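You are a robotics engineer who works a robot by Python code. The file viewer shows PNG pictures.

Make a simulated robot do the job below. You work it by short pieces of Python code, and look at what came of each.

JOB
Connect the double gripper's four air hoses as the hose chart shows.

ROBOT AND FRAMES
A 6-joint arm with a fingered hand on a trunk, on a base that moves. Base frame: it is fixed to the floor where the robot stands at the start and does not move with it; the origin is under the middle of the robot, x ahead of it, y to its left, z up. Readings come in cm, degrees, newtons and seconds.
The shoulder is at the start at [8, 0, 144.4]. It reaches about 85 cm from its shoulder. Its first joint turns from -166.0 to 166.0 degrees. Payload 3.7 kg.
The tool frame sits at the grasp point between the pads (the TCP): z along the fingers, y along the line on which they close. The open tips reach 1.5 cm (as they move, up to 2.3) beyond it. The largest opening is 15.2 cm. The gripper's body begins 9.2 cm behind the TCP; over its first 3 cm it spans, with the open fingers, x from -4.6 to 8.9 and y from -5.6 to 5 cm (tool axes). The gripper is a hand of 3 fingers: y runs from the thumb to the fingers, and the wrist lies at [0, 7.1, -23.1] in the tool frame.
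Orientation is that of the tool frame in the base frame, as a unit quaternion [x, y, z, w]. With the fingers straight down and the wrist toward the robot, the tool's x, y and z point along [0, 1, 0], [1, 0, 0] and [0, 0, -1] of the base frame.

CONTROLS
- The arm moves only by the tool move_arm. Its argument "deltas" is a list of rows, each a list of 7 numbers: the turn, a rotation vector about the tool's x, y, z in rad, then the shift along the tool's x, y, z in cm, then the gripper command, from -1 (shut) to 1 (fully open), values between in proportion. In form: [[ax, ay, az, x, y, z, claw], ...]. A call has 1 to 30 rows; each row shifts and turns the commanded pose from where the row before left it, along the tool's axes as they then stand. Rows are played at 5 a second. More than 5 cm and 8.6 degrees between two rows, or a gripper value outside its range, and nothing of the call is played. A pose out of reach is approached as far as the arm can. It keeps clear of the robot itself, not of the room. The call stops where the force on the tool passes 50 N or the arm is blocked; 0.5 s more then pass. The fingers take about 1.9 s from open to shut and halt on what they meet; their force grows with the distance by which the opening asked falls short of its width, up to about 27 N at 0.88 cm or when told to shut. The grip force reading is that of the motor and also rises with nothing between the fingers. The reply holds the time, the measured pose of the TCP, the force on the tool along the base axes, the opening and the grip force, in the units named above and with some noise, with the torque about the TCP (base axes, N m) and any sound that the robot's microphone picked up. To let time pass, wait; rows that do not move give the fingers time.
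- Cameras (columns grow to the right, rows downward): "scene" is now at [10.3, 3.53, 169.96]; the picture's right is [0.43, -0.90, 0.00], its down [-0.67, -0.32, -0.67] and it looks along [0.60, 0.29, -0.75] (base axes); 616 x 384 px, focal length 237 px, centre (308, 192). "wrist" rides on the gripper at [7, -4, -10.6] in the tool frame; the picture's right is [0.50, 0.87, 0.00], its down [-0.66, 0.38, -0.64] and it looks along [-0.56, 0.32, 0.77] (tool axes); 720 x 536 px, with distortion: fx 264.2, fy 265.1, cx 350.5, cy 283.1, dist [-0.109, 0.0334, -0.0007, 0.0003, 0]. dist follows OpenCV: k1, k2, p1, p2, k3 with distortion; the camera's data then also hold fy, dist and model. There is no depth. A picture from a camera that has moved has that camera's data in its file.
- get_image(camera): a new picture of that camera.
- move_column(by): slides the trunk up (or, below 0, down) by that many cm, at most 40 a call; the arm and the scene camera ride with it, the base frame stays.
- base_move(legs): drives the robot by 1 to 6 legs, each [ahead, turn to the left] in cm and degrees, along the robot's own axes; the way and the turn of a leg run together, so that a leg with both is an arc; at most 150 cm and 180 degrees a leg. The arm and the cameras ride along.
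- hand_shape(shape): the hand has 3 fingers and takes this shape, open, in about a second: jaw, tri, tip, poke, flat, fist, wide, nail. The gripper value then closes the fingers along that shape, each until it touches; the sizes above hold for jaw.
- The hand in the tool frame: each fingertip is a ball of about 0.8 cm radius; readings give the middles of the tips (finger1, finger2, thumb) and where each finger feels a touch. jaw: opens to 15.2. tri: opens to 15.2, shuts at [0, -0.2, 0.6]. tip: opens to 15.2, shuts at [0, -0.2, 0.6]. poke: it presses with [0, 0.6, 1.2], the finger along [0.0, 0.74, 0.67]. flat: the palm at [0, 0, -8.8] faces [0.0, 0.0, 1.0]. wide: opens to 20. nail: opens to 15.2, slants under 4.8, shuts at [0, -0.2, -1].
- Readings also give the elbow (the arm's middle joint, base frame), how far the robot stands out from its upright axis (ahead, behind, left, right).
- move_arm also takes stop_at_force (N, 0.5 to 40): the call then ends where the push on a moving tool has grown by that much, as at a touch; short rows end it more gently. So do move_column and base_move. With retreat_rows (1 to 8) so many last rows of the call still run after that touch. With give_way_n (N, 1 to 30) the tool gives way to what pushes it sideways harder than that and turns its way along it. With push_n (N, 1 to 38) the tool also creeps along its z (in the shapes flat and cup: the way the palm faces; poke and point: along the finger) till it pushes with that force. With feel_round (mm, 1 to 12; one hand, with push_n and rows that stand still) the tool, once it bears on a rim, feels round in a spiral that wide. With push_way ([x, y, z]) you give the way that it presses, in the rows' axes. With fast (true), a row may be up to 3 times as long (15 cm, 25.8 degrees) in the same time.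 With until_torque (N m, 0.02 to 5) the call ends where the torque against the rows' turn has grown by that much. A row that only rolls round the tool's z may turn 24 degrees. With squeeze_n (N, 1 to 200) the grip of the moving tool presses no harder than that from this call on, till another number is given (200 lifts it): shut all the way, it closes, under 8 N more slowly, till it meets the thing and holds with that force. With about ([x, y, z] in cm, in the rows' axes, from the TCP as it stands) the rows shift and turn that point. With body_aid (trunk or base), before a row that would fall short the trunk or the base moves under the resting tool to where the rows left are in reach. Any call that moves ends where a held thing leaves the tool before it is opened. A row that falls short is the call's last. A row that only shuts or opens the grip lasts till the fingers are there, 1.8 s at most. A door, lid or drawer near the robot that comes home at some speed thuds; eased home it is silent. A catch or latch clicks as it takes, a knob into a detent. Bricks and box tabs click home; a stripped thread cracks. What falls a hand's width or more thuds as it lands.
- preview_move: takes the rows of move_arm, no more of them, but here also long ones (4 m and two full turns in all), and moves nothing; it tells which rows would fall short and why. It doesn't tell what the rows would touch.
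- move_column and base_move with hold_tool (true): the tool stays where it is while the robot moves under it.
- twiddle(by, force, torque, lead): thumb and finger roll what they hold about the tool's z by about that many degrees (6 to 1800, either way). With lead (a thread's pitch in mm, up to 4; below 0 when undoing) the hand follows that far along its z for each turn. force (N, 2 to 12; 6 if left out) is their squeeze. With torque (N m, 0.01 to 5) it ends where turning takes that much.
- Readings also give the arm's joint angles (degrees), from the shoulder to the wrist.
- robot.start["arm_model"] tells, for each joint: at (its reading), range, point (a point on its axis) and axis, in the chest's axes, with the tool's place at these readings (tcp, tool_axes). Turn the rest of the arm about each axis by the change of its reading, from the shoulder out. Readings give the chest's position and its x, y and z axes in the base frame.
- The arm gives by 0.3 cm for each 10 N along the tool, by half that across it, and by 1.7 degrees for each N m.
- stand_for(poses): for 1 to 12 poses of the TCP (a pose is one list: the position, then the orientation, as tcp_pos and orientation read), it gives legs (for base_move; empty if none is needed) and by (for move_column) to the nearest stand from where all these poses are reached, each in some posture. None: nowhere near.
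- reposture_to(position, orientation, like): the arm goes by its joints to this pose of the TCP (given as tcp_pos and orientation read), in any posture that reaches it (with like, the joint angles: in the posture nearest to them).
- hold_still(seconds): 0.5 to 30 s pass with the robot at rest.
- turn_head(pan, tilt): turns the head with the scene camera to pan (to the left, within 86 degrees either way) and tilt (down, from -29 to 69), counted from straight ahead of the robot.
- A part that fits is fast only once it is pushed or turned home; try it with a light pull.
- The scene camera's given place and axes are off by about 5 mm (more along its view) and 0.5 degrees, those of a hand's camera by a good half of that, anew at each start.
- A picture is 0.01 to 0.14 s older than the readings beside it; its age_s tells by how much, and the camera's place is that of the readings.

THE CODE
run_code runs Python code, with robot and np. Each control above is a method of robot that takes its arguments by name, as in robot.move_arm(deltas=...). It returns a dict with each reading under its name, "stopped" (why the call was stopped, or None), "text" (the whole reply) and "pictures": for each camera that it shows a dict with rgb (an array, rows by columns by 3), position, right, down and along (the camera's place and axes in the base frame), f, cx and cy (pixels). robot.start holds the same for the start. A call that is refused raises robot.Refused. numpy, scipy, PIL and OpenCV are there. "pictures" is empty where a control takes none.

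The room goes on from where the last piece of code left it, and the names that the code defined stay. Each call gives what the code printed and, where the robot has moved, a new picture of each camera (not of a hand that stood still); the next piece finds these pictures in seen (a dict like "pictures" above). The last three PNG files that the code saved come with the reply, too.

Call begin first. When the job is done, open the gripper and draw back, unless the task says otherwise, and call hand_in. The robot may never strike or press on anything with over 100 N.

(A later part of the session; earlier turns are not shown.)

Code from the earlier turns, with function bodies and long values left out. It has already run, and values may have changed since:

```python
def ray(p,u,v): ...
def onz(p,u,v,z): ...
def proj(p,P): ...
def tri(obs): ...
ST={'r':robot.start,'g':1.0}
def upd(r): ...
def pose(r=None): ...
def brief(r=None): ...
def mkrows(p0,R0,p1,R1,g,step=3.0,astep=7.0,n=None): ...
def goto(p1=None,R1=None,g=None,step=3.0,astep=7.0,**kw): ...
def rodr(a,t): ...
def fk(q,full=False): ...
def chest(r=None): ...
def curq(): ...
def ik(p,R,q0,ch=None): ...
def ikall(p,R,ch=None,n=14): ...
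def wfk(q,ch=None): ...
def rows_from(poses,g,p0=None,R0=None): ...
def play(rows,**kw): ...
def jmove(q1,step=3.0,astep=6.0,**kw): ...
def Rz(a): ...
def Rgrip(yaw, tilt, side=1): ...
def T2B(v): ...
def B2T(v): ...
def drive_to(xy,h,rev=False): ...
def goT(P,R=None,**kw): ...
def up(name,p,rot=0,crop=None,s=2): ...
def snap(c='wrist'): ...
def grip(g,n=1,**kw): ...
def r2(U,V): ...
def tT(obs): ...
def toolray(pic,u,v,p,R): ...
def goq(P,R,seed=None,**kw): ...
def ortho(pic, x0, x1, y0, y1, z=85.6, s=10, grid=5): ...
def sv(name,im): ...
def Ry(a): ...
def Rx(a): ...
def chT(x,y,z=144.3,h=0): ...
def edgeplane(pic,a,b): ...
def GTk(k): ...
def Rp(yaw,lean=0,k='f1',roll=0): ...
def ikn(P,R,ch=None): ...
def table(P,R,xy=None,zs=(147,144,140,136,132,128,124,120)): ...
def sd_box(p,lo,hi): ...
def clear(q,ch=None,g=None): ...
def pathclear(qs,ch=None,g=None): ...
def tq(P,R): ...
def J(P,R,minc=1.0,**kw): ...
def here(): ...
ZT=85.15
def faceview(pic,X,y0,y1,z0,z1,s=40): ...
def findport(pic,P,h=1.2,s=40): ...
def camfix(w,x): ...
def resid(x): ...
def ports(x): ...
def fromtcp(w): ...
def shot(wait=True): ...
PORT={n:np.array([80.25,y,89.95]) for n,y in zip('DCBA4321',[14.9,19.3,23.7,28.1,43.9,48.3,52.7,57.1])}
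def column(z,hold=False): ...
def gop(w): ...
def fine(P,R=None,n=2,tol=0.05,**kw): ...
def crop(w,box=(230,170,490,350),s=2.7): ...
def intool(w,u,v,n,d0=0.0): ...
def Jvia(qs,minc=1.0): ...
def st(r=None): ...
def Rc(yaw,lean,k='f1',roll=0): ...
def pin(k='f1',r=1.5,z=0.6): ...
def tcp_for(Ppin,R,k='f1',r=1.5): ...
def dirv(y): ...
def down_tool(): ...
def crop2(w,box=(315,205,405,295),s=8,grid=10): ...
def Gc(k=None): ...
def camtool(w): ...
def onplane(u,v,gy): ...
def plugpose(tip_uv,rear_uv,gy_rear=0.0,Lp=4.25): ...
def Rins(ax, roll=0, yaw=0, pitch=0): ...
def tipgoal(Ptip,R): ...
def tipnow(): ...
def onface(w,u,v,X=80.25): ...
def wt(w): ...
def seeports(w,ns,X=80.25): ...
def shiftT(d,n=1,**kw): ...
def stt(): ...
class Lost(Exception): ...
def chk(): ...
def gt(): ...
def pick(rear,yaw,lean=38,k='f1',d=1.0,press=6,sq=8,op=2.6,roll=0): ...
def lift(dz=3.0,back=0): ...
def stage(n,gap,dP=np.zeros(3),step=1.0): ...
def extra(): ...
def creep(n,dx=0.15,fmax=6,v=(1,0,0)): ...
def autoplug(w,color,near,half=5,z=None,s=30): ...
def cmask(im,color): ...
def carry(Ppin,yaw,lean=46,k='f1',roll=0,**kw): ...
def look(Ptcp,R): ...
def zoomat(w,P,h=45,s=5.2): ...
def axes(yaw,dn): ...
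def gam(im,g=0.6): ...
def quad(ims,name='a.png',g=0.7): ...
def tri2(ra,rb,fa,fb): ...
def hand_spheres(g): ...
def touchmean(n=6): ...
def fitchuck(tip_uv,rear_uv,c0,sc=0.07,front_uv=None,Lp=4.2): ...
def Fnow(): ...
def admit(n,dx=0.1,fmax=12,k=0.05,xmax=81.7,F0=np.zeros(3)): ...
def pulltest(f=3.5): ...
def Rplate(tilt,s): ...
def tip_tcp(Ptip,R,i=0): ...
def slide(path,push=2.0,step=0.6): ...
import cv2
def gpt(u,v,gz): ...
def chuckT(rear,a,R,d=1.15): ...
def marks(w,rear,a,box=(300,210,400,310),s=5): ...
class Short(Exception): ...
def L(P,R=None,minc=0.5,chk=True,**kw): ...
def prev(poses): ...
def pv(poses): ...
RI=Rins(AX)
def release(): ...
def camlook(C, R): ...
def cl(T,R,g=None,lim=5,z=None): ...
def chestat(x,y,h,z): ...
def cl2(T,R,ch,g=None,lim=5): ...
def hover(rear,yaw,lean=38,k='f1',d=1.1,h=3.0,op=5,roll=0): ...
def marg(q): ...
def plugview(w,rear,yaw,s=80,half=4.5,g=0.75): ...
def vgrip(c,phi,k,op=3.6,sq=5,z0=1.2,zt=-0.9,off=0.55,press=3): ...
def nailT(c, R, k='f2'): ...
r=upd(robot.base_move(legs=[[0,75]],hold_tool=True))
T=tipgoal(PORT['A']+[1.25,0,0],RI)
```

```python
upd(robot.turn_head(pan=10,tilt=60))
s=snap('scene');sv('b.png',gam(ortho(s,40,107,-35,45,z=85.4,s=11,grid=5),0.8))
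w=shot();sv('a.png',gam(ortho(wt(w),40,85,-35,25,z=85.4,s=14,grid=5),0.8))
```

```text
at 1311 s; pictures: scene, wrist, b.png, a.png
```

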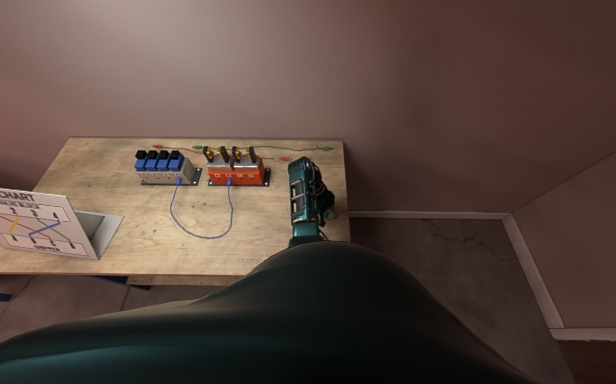

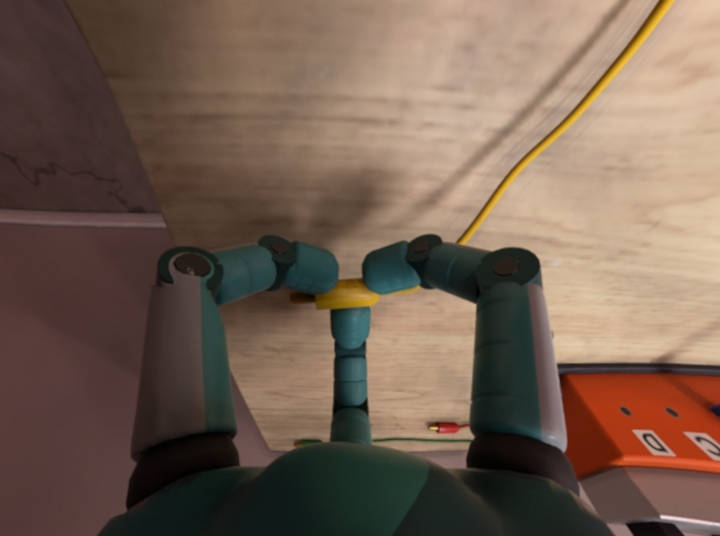

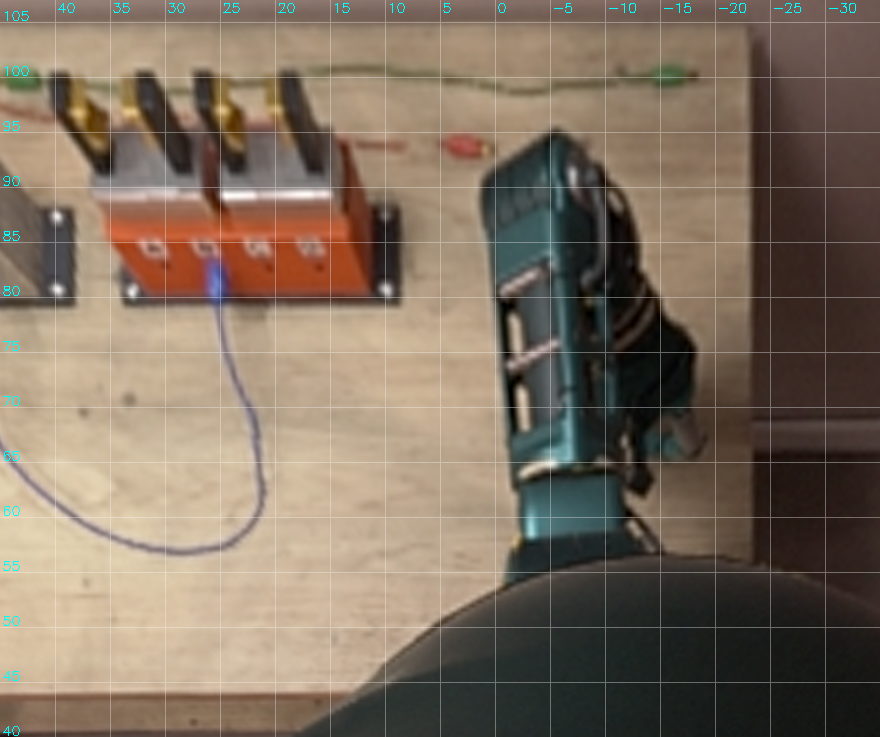

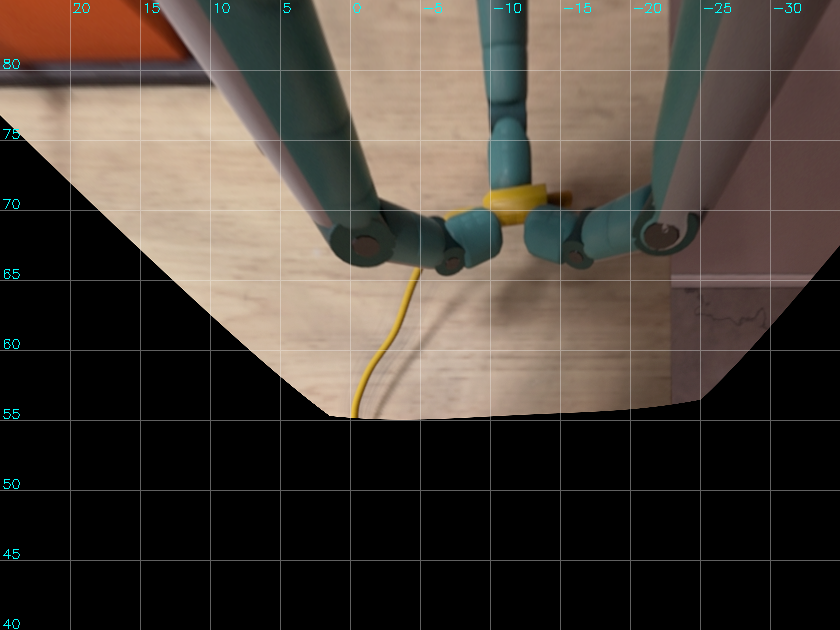

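```python
lane=[([58,-20,95],20,-10),([48,-31,97],35,-10),([52,-38,97],40,-10),([67,-36,97],50,-15)]
for P,ph,ro in lane: print(P,ph,cl(P,Rc(ph,0,'f2',ro)))
res=pv([(P,Rc(ph,0,'f2',ro)) for P,ph,ro in lane]);print(res)
ims=[]
if res=='OK':
  for P,ph,ro in lane:
    L(P,Rc(ph,0,'f2',ro),step=1.0,astep=4);chk();st();ims.append(cv2.resize(shot(False)['rgb'],None,fx=0.8,fy=0.8))
  quad(ims,g=0.6)
```

```text
[58, -20, 95] 20 m8 [  -9.    3.  107.  -52. -107.  -96.]{}
[48, -31, 97] 35 m10 [  23.  -12.  127.  -35.  -80. -130.]{}
[52, -38, 97] 40 m22 [  32.   -0.  116.  -26.  -74. -141.]{}
[67, -36, 97] 50 m38 [  17.   14.   96.  -32.  -66. -132.]{}
OK
op 1.78 gf 8.4 tips [[1.3, 0.83, -1.13], [-1.4, 0.77, -1.04], [0.0, -1.66, -1.14]] touch [[0.67, 0.79, -1.07], [-0.98, 0.47, -1.1], [-0.48, -1.12, -1.13]] F [-0.3, 0.0, -0.3] at [ 58.07 -20.04  95.07]  
op 1.77 gf 9.1 tips [[1.3, 0.83, -1.13], [-1.4, 0.77, -1.04], [0.0, -1.66, -1.14]] touch [[0.78, 0.81, -1.09], [-1.03, 0.53, -1.1], [-0.48, -1.17, -1.09]] F [-0.8, 1.3, -0.3] at [ 47.93 -30.95  96.87]  
op 1.77 gf 8.7 tips [[1.3, 0.83, -1.13], [-1.4, 0.77, -1.04], [0.0, -1.66, -1.14]] touch [[0.7, 0.77, -1.14], [-1.01, 0.45, -1.06], [-0.4, -1.18, -1.15]] F [0.0, 0.3, -0.3] at [ 52.14 -37.97  96.93]  
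op 1.71 gf 8.9 tips [[1.3, 0.83, -1.13], [-1.4, 0.77, -1.04], [0.0, -1.66, -1.14]] touch [[0.63, 0.75, -1.13], [-1.06, 0.49, -1.15], [-0.54, -1.27, -1.12]] F [0.5, 0.5, 1.0] at [ 67.02 -35.93  97.24]
at 1324 s; pictures: scene, wrist, a.png
```

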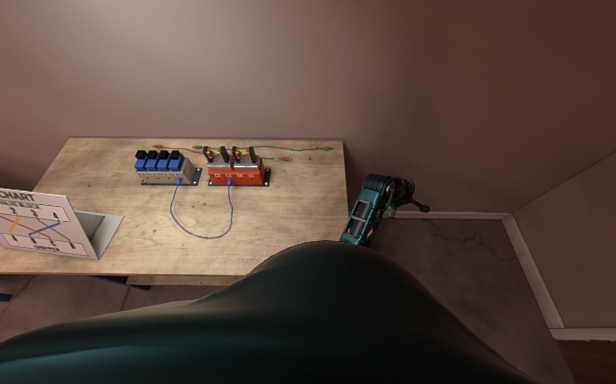

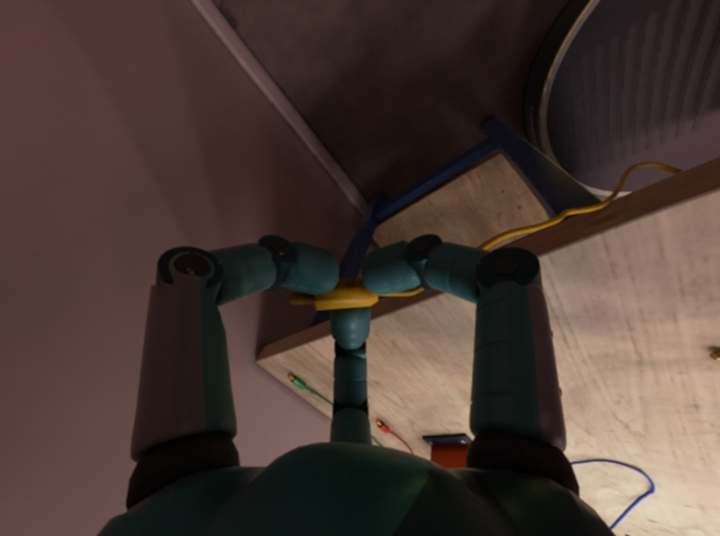

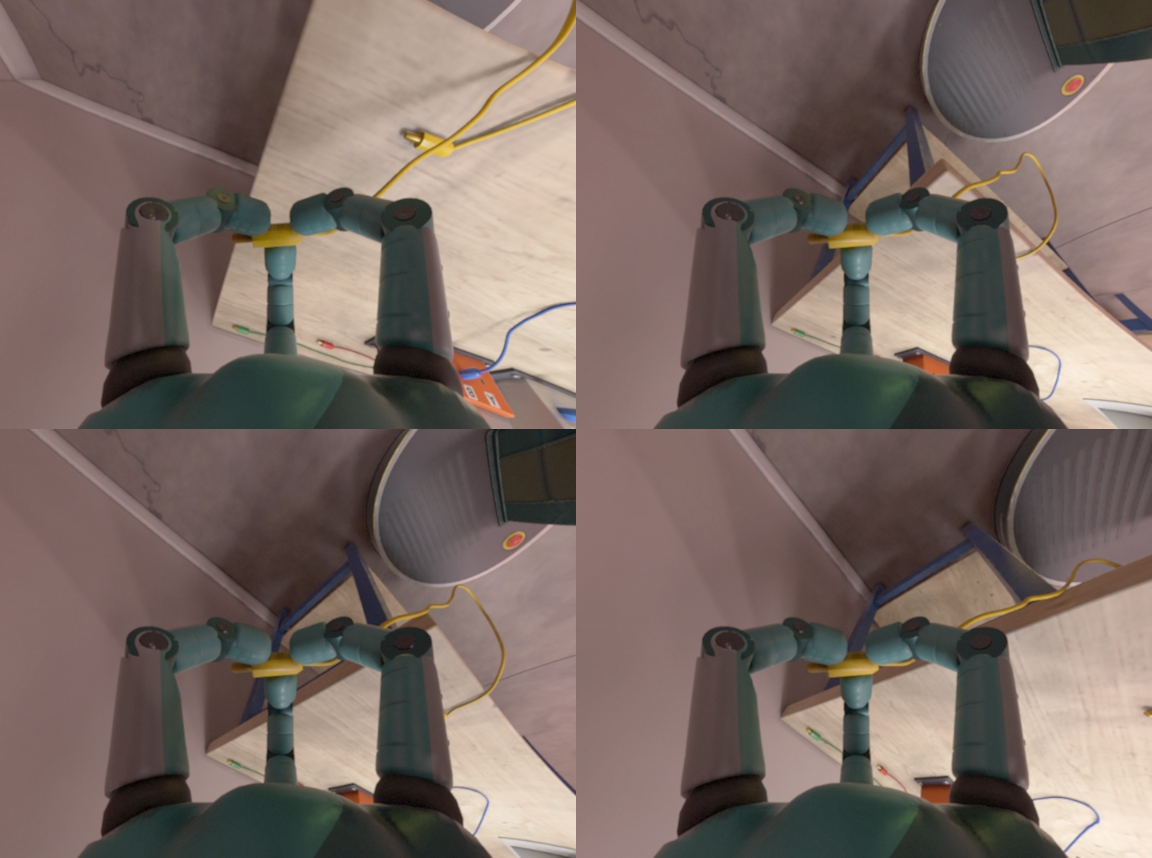

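```python
lane=[([60,-36,110],40,-35),([62,-22,116],50,-45),([64,0,114],80,-45),([60,25,104],120,-35),([56,41,92],140,-20)]
for P,ph,ro in lane: print(P,ph,cl(P,Rc(ph,0,'f2',ro)))
res=pv([(P,Rc(ph,0,'f2',ro)) for P,ph,ro in lane]);print(res)
for z in (146,140,134):
    R=Rc(145,0,'f2',0);print(z,cl([56,42,85.1],R,z=z))
```

```text
[60, -36, 110] 40 m17 [  14.    2.  130.  -46.  -73. -128.]{}
[62, -22, 116] 50 m6 [ -18.   -2.  141.  -67.  -82. -121.]{}
[64, 0, 114] 80 m12 [ -52.   -1.  135.  -71.  -83. -115.]{}
[60, 25, 104] 120 m22 [ -70.    6.  109.  -54.  -66. -113.]{}
[56, 41, 92] 140 m26 [ -76.   30.   57.  -48.  -46. -108.]{}
OK
146 far
140 far
134 m32 [ -74.   48.   37.  -30.  -56. -130.]{'table': -1.4, 'apron': 2.2}
at 1324 s; pictures: scene, wrist
```

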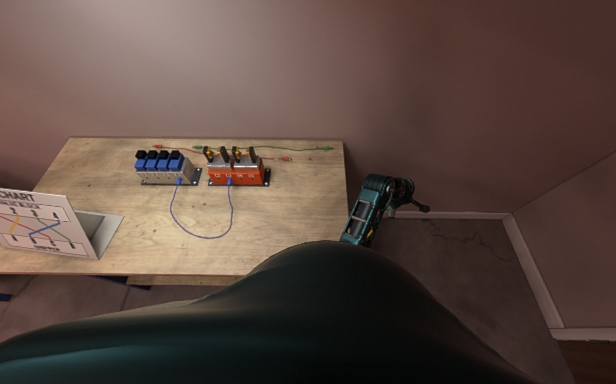

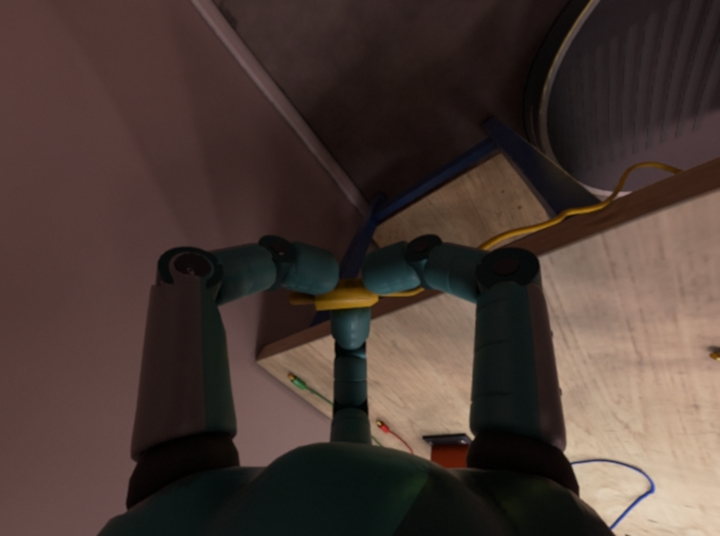

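```python
ims=[]
for P,ph,ro in lane[:4]:
    L(P,Rc(ph,0,'f2',ro),step=1.2,astep=4);chk();st();ims.append(cv2.resize(shot(False)['rgb'],None,fx=0.8,fy=0.8))
quad(ims,g=0.7)
s=snap('scene');sv('b.png',gam(ortho(s,40,107,-35,65,z=85.4,s=11,grid=5),0.8))
```

```text
op 1.76 gf 9.1 tips [[1.3, 0.83, -1.13], [-1.4, 0.77, -1.04], [0.0, -1.66, -1.14]] touch [[0.67, 0.73, -1.12], [-0.97, 0.52, -1.02], [-0.56, -1.16, -1.15]] F [0.1, 0.1, -0.2] at [ 59.98 -36.15 109.74]  
op 1.75 gf 8.7 tips [[1.3, 0.83, -1.13], [-1.4, 0.77, -1.04], [0.0, -1.66, -1.14]] touch [[0.7, 0.78, -1.13], [-1.05, 0.53, -1.17], [-0.52, -1.21, -1.08]] F [0.2, 0.6, -0.4] at [ 61.88 -21.94 116.16]  
op 1.75 gf 8.9 tips [[1.3, 0.83, -1.13], [-1.4, 0.77, -1.04], [0.0, -1.66, -1.14]] touch [[0.72, 0.76, -1.12], [-1.01, 0.49, -1.1], [-0.5, -1.14, -1.08]] F [0.0, 0.6, -0.6] at [ 64.07  -0.04 113.76]  
off by [0.09 0.13 0.31] 0.3
op 1.72 gf 9.6 tips [[1.3, 0.83, -1.13], [-1.4, 0.77, -1.04], [0.0, -1.66, -1.14]] touch [[0.69, 0.83, -1.1], [-0.99, 0.46, -1.06], [-0.46, -1.14, -1.09]] F [0.1, -0.5, -0.4] at [ 60.11  25.11 104.31]
at 1344 s; pictures: scene, wrist, a.png, b.png
```

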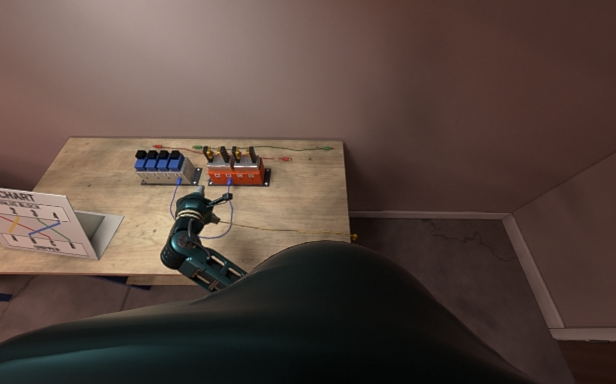

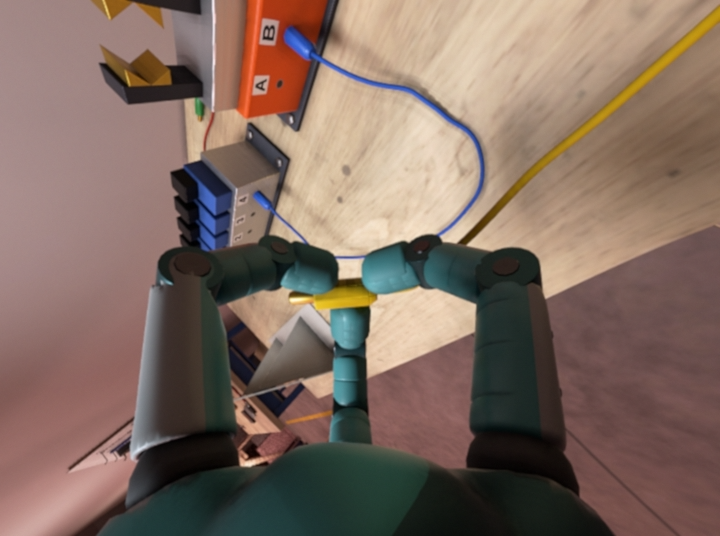

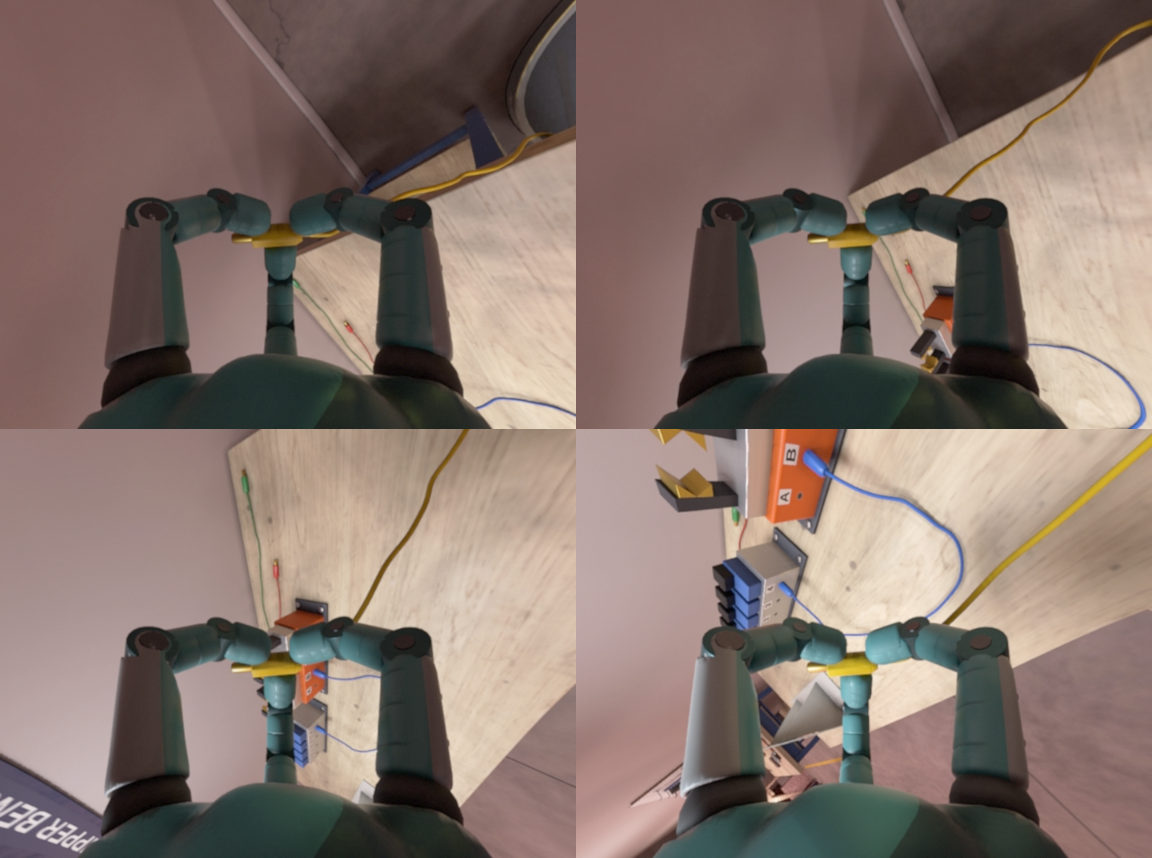

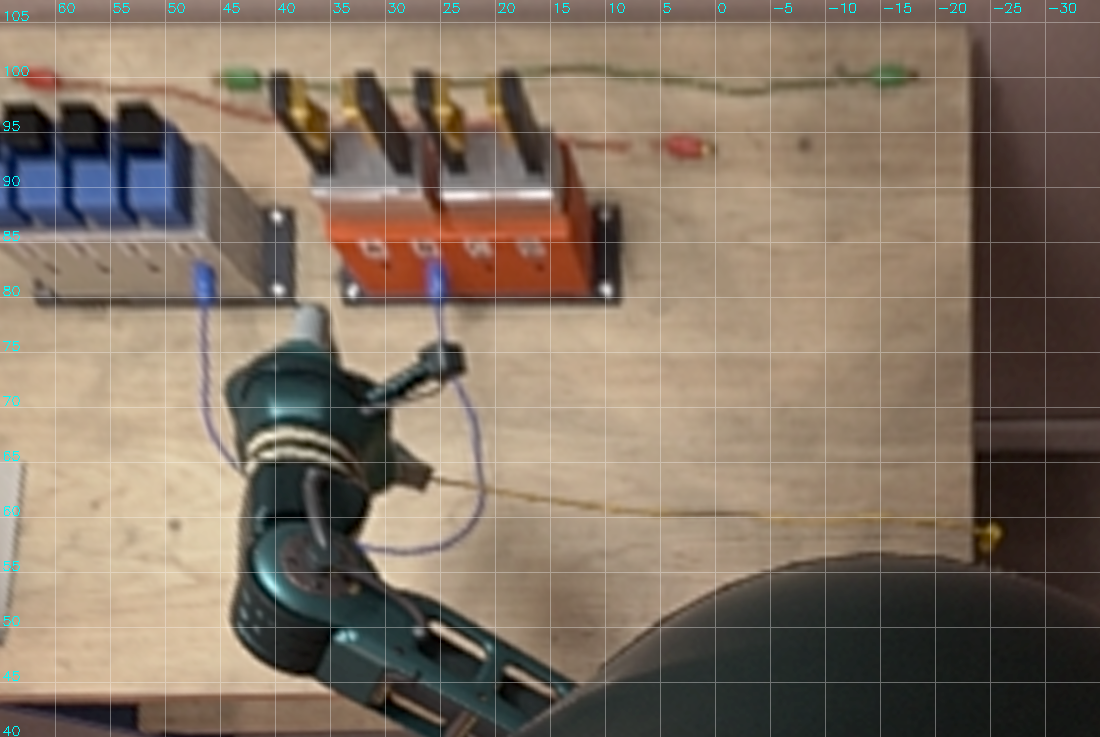

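```python
def tailview(x0=50,x1=72,y0=-34,y1=-10,z=83,s=28):
    return gam(ortho(snap('scene'),x0,x1,y0,y1,z=z,s=s,grid=2),0.7)
ims=[tailview()]
column(140,hold=True);chk()
for c,ph,ro in [([62,28,95],140,-18),([63.3,29.2,88],152,-3)]:
    R=Rc(ph,0,'f2',ro);print(cl(nailT(c,R),R))
    L(nailT(c,R),R,step=0.8,astep=3,chk=False);chk();ims.append(tailview())
quad(ims,g=1)
```

```text
m28 [ -59.   16.   93.  -22.  -58. -144.]{}
m12 [ -57.   28.   65.  -12.  -52. -160.]{'table': 0.4, 'apron': 4.1}
at 1351 s; pictures: scene, wrist, a.png
```

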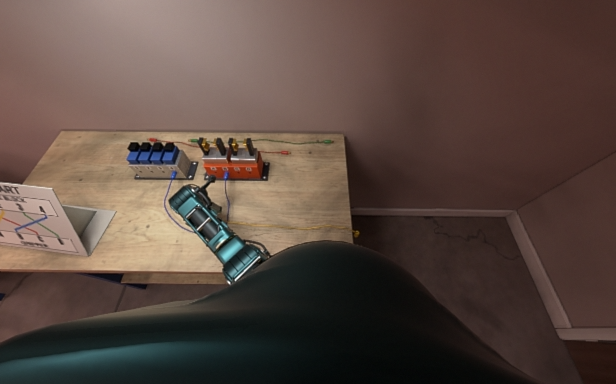

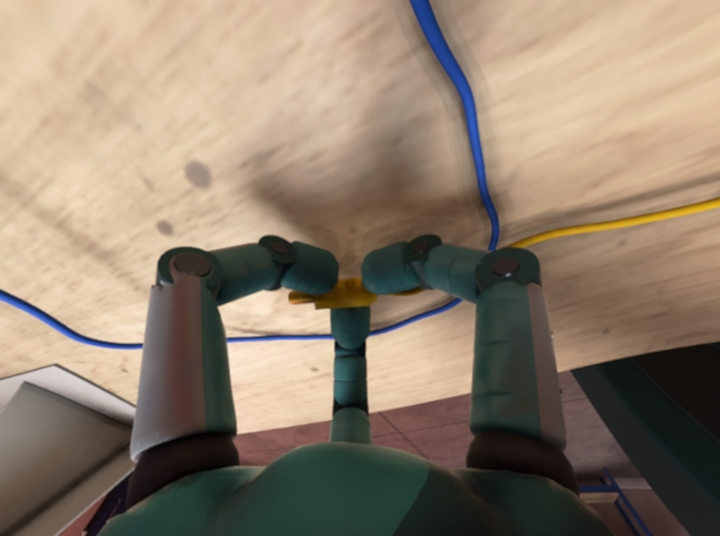

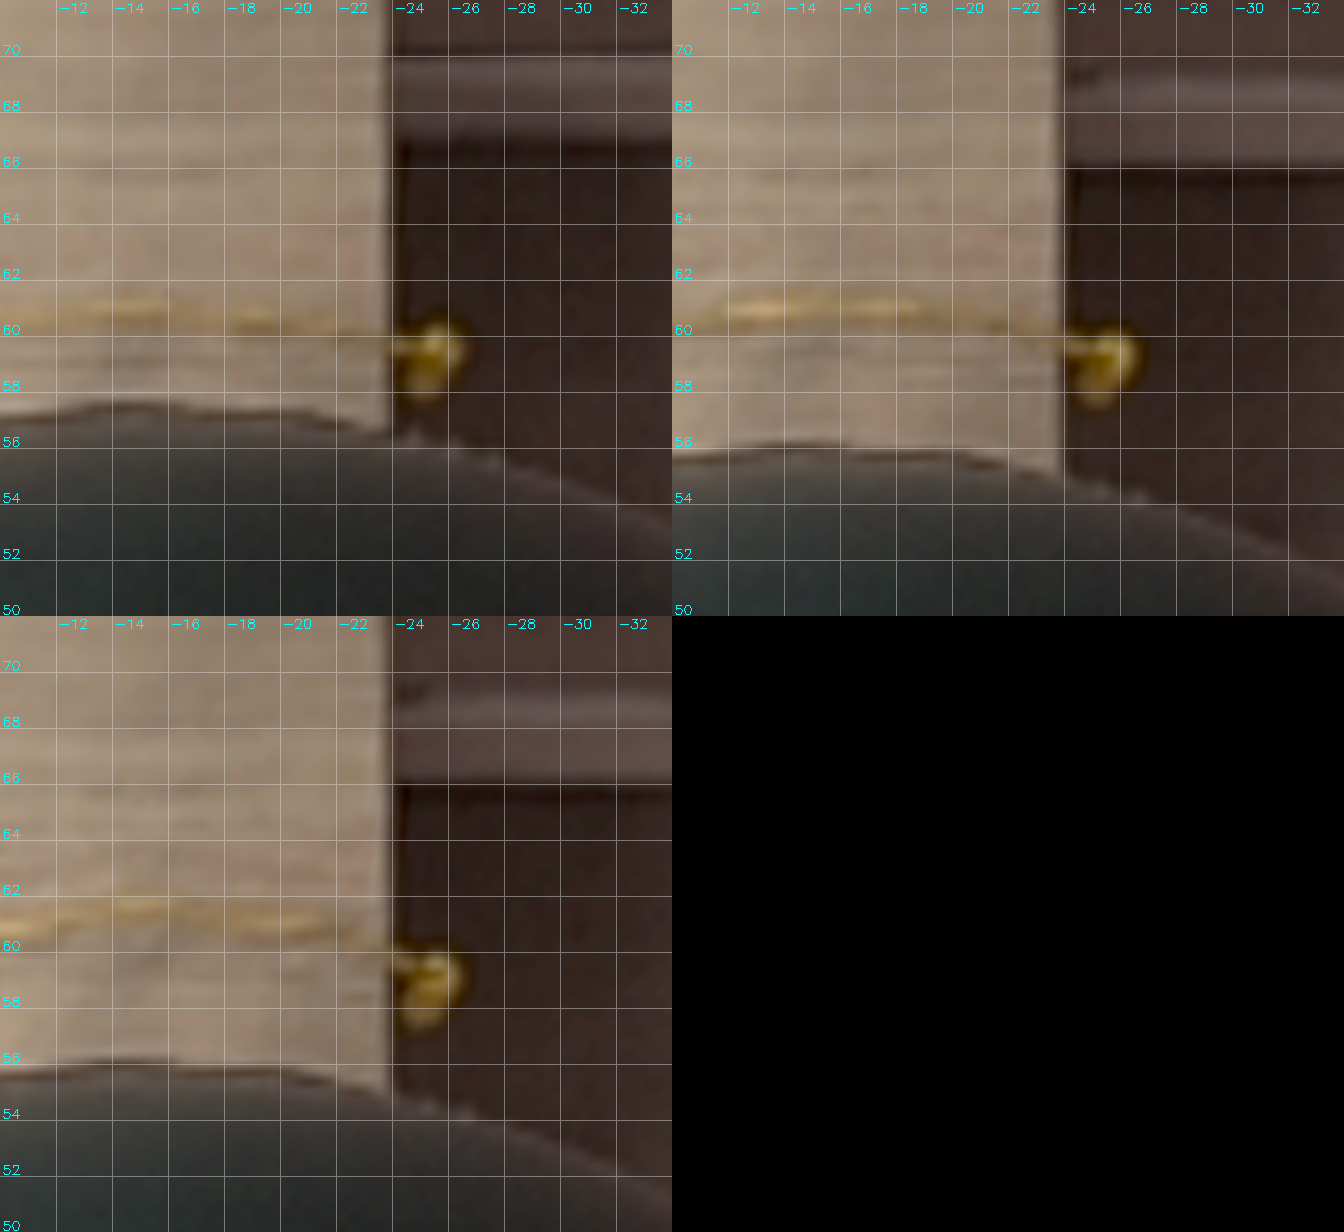

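```python
R=Rc(154,0,'f2',0)
L(nailT([63.3,29.2,86.3],R),R,step=0.3,chk=False,stop_at_force=2.5);st();ims=[tailview()]
shiftT([0,-1.2,0],4);upd(robot.hold_still(seconds=2));ims.append(tailview())
upd(robot.hold_still(seconds=4));ims.append(tailview());st()
quad(ims,g=1)
```

```text
op 1.74 gf 8.6 tips [[1.3, 0.83, -1.13], [-1.4, 0.77, -1.04], [0.0, -1.66, -1.14]] touch [[0.77, 0.76, -1.11], [-1.08, 0.48, -1.13], [-0.46, -1.2, -1.12]] F [-0.2, 0.6, 0.1] at [63.58 29.06 85.33]  
op 1.74 gf 9.1 tips [[1.3, 0.83, -1.13], [-1.4, 0.77, -1.04], [0.0, -1.66, -1.14]] touch [[0.72, 0.71, -1.07], [-0.95, 0.51, -1.15], [-0.39, -1.17, -1.04]] F [-0.07, -0.01, -0.22] at [63.68 27.54 85.15]
at 1360 s; pictures: scene, wrist, a.png
```

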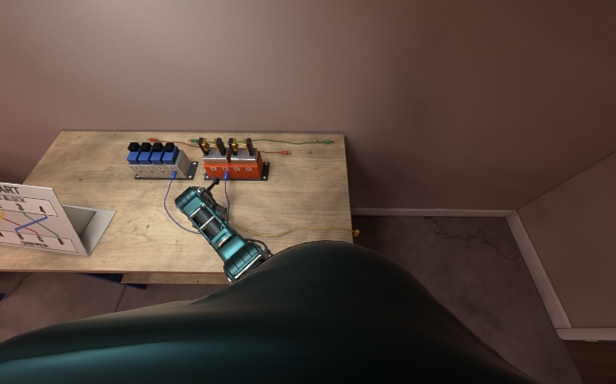

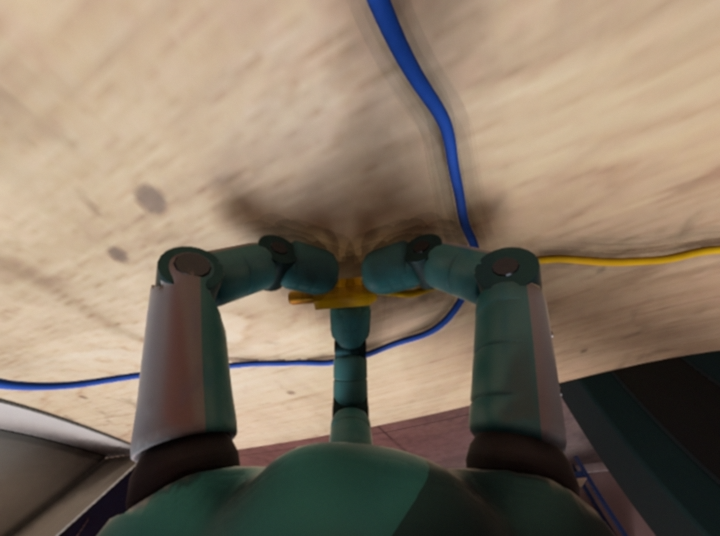

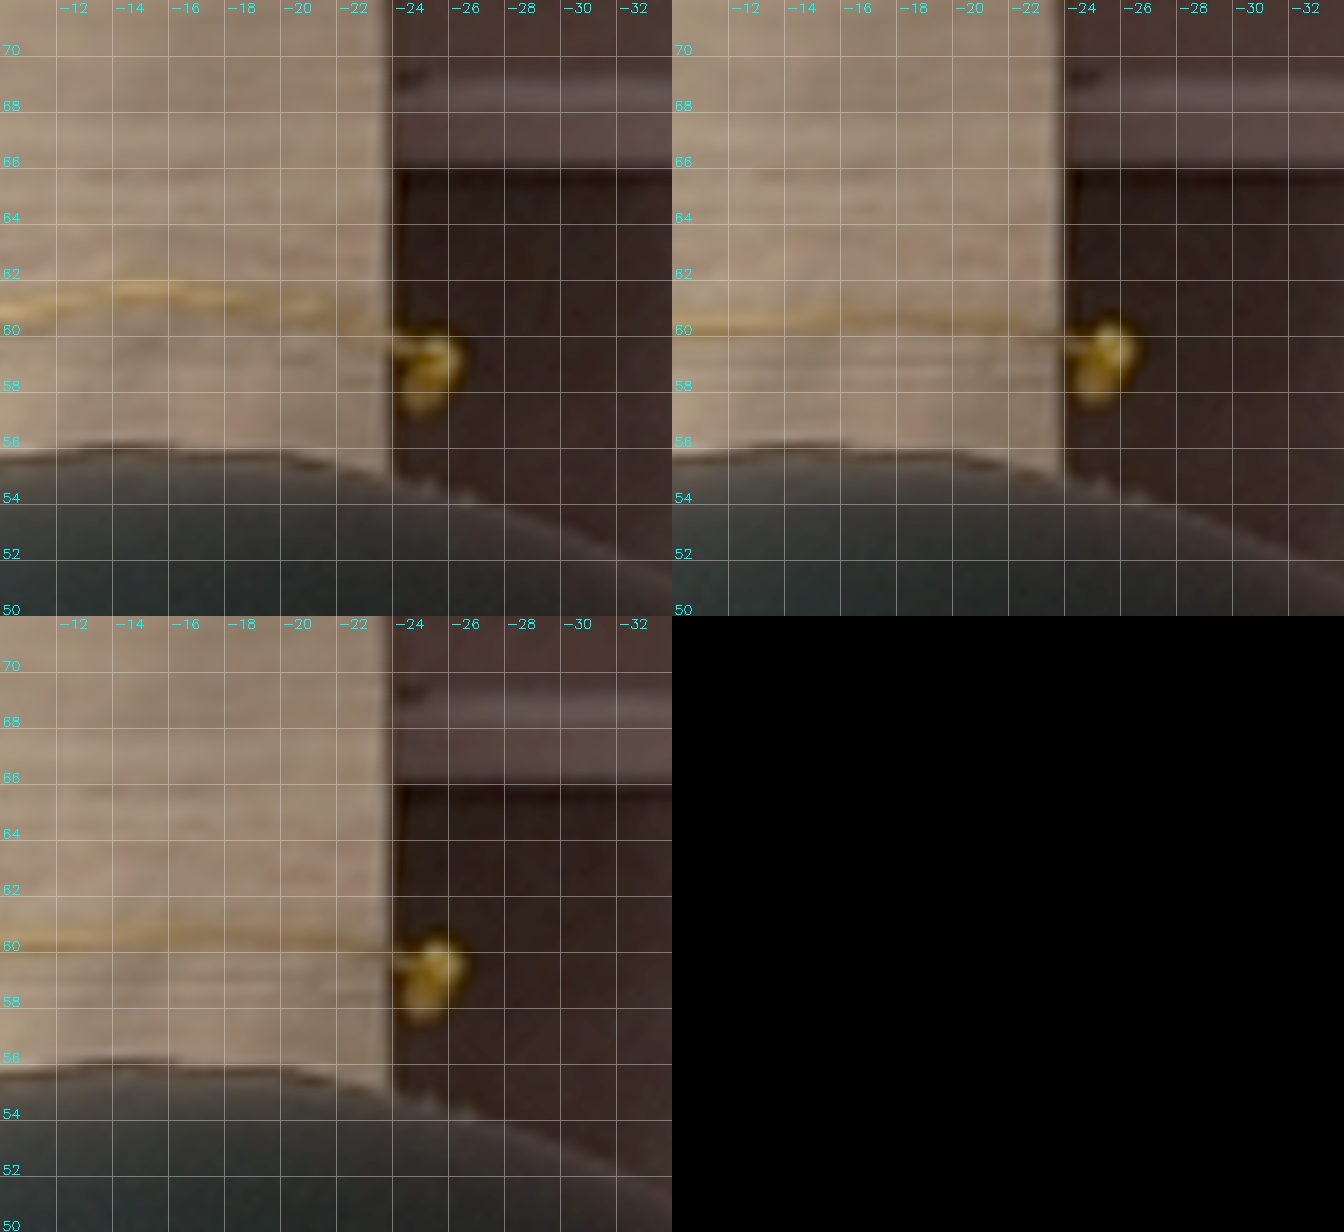

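```python
shiftT([0,0,-0.3],3,stop_at_force=2);st()
grip(gop(2.3),3);grip(gop(3.4),3)
shiftT([0,0,2.0],4);shiftT([0,0,8],3)
ims=[tailview()]
r=upd(robot.hand_shape(shape='jaw'));ST['g']=1.0
grip(gop(5),3)
ZS=ZT
ims.append(tailview());quad(ims,g=1)
print(cl([59,-31,86],Rc(-90,-35)),cl([59,-26,81],Rc(-90,-40),gop(2.6)))
```

```text
op 1.74 gf 9.2 tips [[1.3, 0.83, -1.13], [-1.4, 0.77, -1.04], [0.0, -1.66, -1.14]] touch [[0.73, 0.88, -1.08], [-1.03, 0.48, -1.09], [-0.5, -1.17, -1.1]] F [0.0, 0.2, -0.5] at [63.9  27.8  85.02]  
m19 [ 46.  34.  38.  60. -96. 100.]{} far
at 1370 s; pictures: scene, wrist, a.png
```

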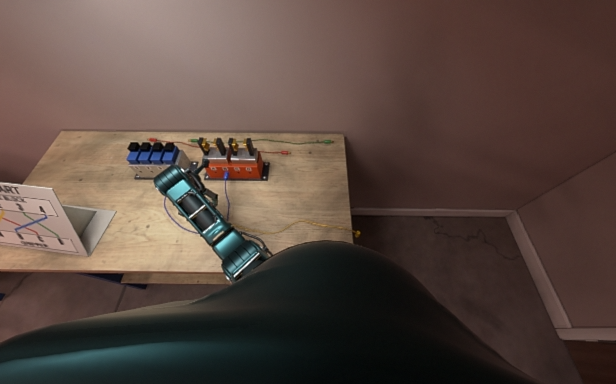

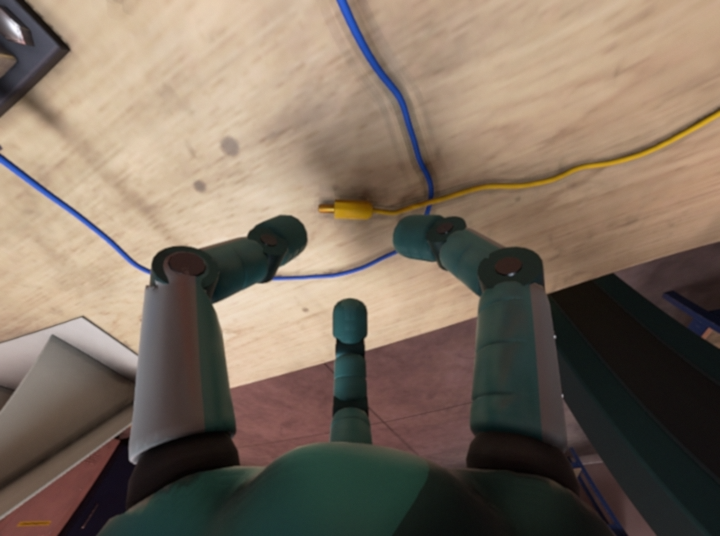

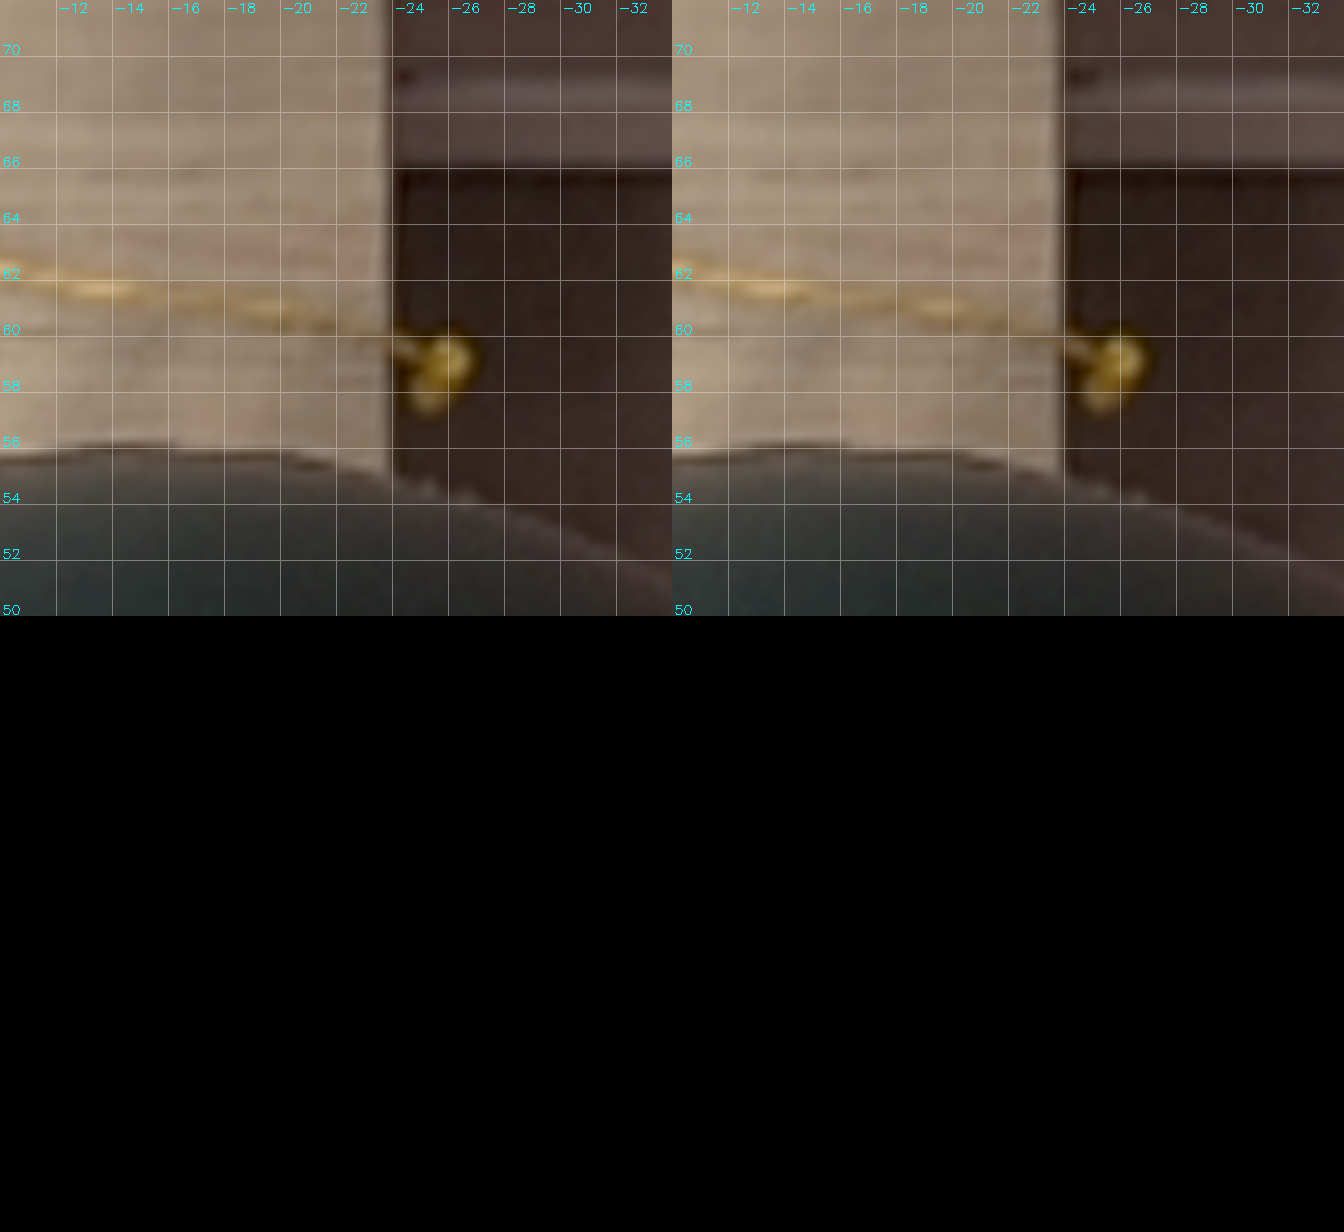

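```python
R=Rc(-90,-22)
print(table([59,-26,81],R),table([59,-31,88],R))
L([60,15,100],Rc(120,0,'f2',-20))
J([60,-15,100],Rc(-60,20))
L([59,-31,94],R)
column(135)
est=np.array([59.2,-25.9,82])
VA=look([59,-30.0,86.5],R)
VB=look([59,-30.0,82.0],R)
quad([zoomat(VA,est+[0,0,-1.5]),zoomat(VB,est+[0,0,-1.5])])
```

```text
147:27(e29) 144:34(e49) 140:27(e64) 136:21(e75) 132:16(e85) 128:11(e92) 124:7(e98) 120:3(e104) 147:27(e50) 144:22(e61) 140:16(e71) 136:11(e80) 132:6(e87) 128:2(e93) 124:-1(e97) 120:-4(e101)
J clear {}
jmove err [-0.08  0.04 -0.08] [ 0.25  0.01  0.07  0.5  -0.07  0.04]
at 1389 s; pictures: scene, wrist, a.png
```

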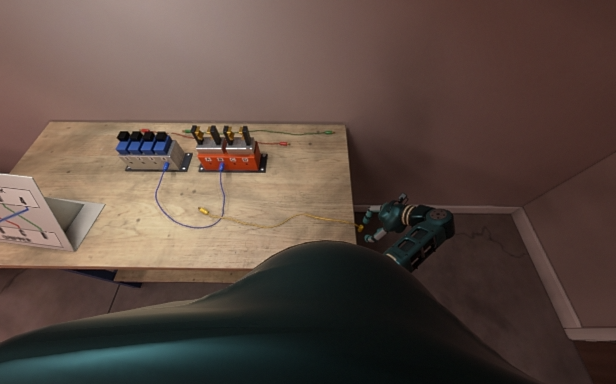

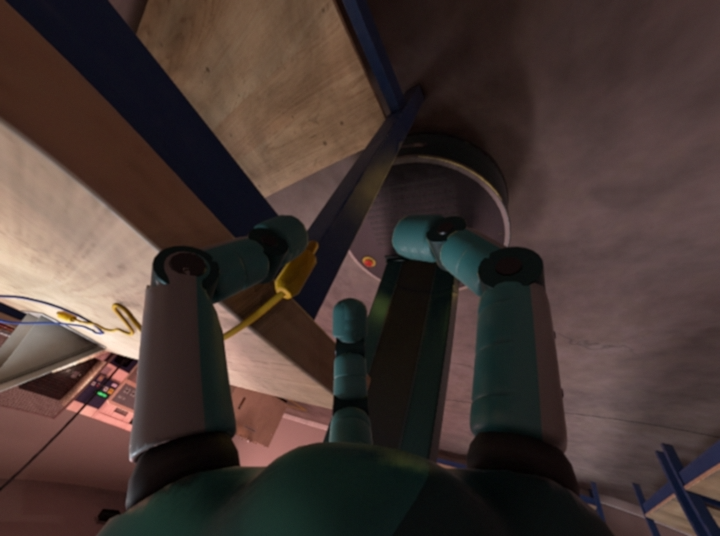

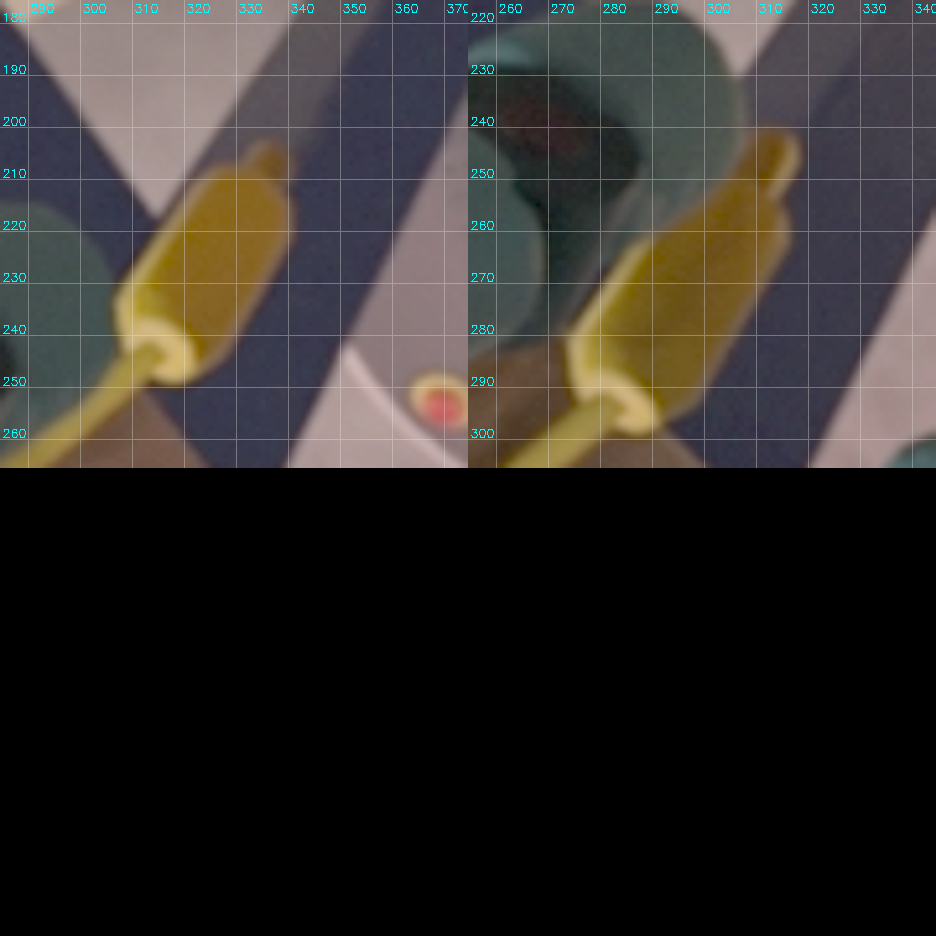

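```python
print(here())
rear,yw,dn=tri2((314.8,242),(283.3,291.5),(337,206),(314.5,244))
a,_=axes(yw,dn)
for lean in (-22,-30):
    R=Rc(-90,lean);T=chuckT(rear,a,R,1.15);print(lean,T,cl(T,R,gop(2.8)))
```

```text
[ 58.85 -30.05  81.94]
[ 59.08 -25.59  82.7 ] [[1.3, 0.9], [-1.6, -1.0]] [ 59.14 -25.75  78.54] [[1.6, 1.1], [-1.8, -1.2]] len 4.17 yaw -68.3 down 87.6
-22 [ 59.1  -25.84  82.06] m18 [ 38.  15.  81.  54. -97. 117.]{'table': 0.4, 'apron': 3.8}
-30 [ 59.1  -25.91  82.03] m17 [ 41.  19.  71.  60. -98. 115.]{'table': 0.7, 'apron': 3.9}
at 1389 s; pictures: none, as the robot has not moved
```

```python
R=Rc(-90,-28);n=dirv(-90)
T=chuckT(rear,a,R,1.15)
L(T+3.2*n,R,chk=False,step=1.0);grip(gop(2.9),4)
L(T,R,chk=False,step=0.4,stop_at_force=2.5);fine(T,R,stop_at_force=2.5);gt()
w=shot();sv('a.png',marks(w,rear,a,s=7))
```

```text
G tips [[2.24, 0.02, -0.52], [-1.24, -1.91, -0.64], [-1.21, 2.03, -0.62]] touch [] op 3.03 gf 0.0 F [ 0.38 -0.16 -0.5 ] z 82.08
at 1395 s; pictures: scene, wrist, a.png
```

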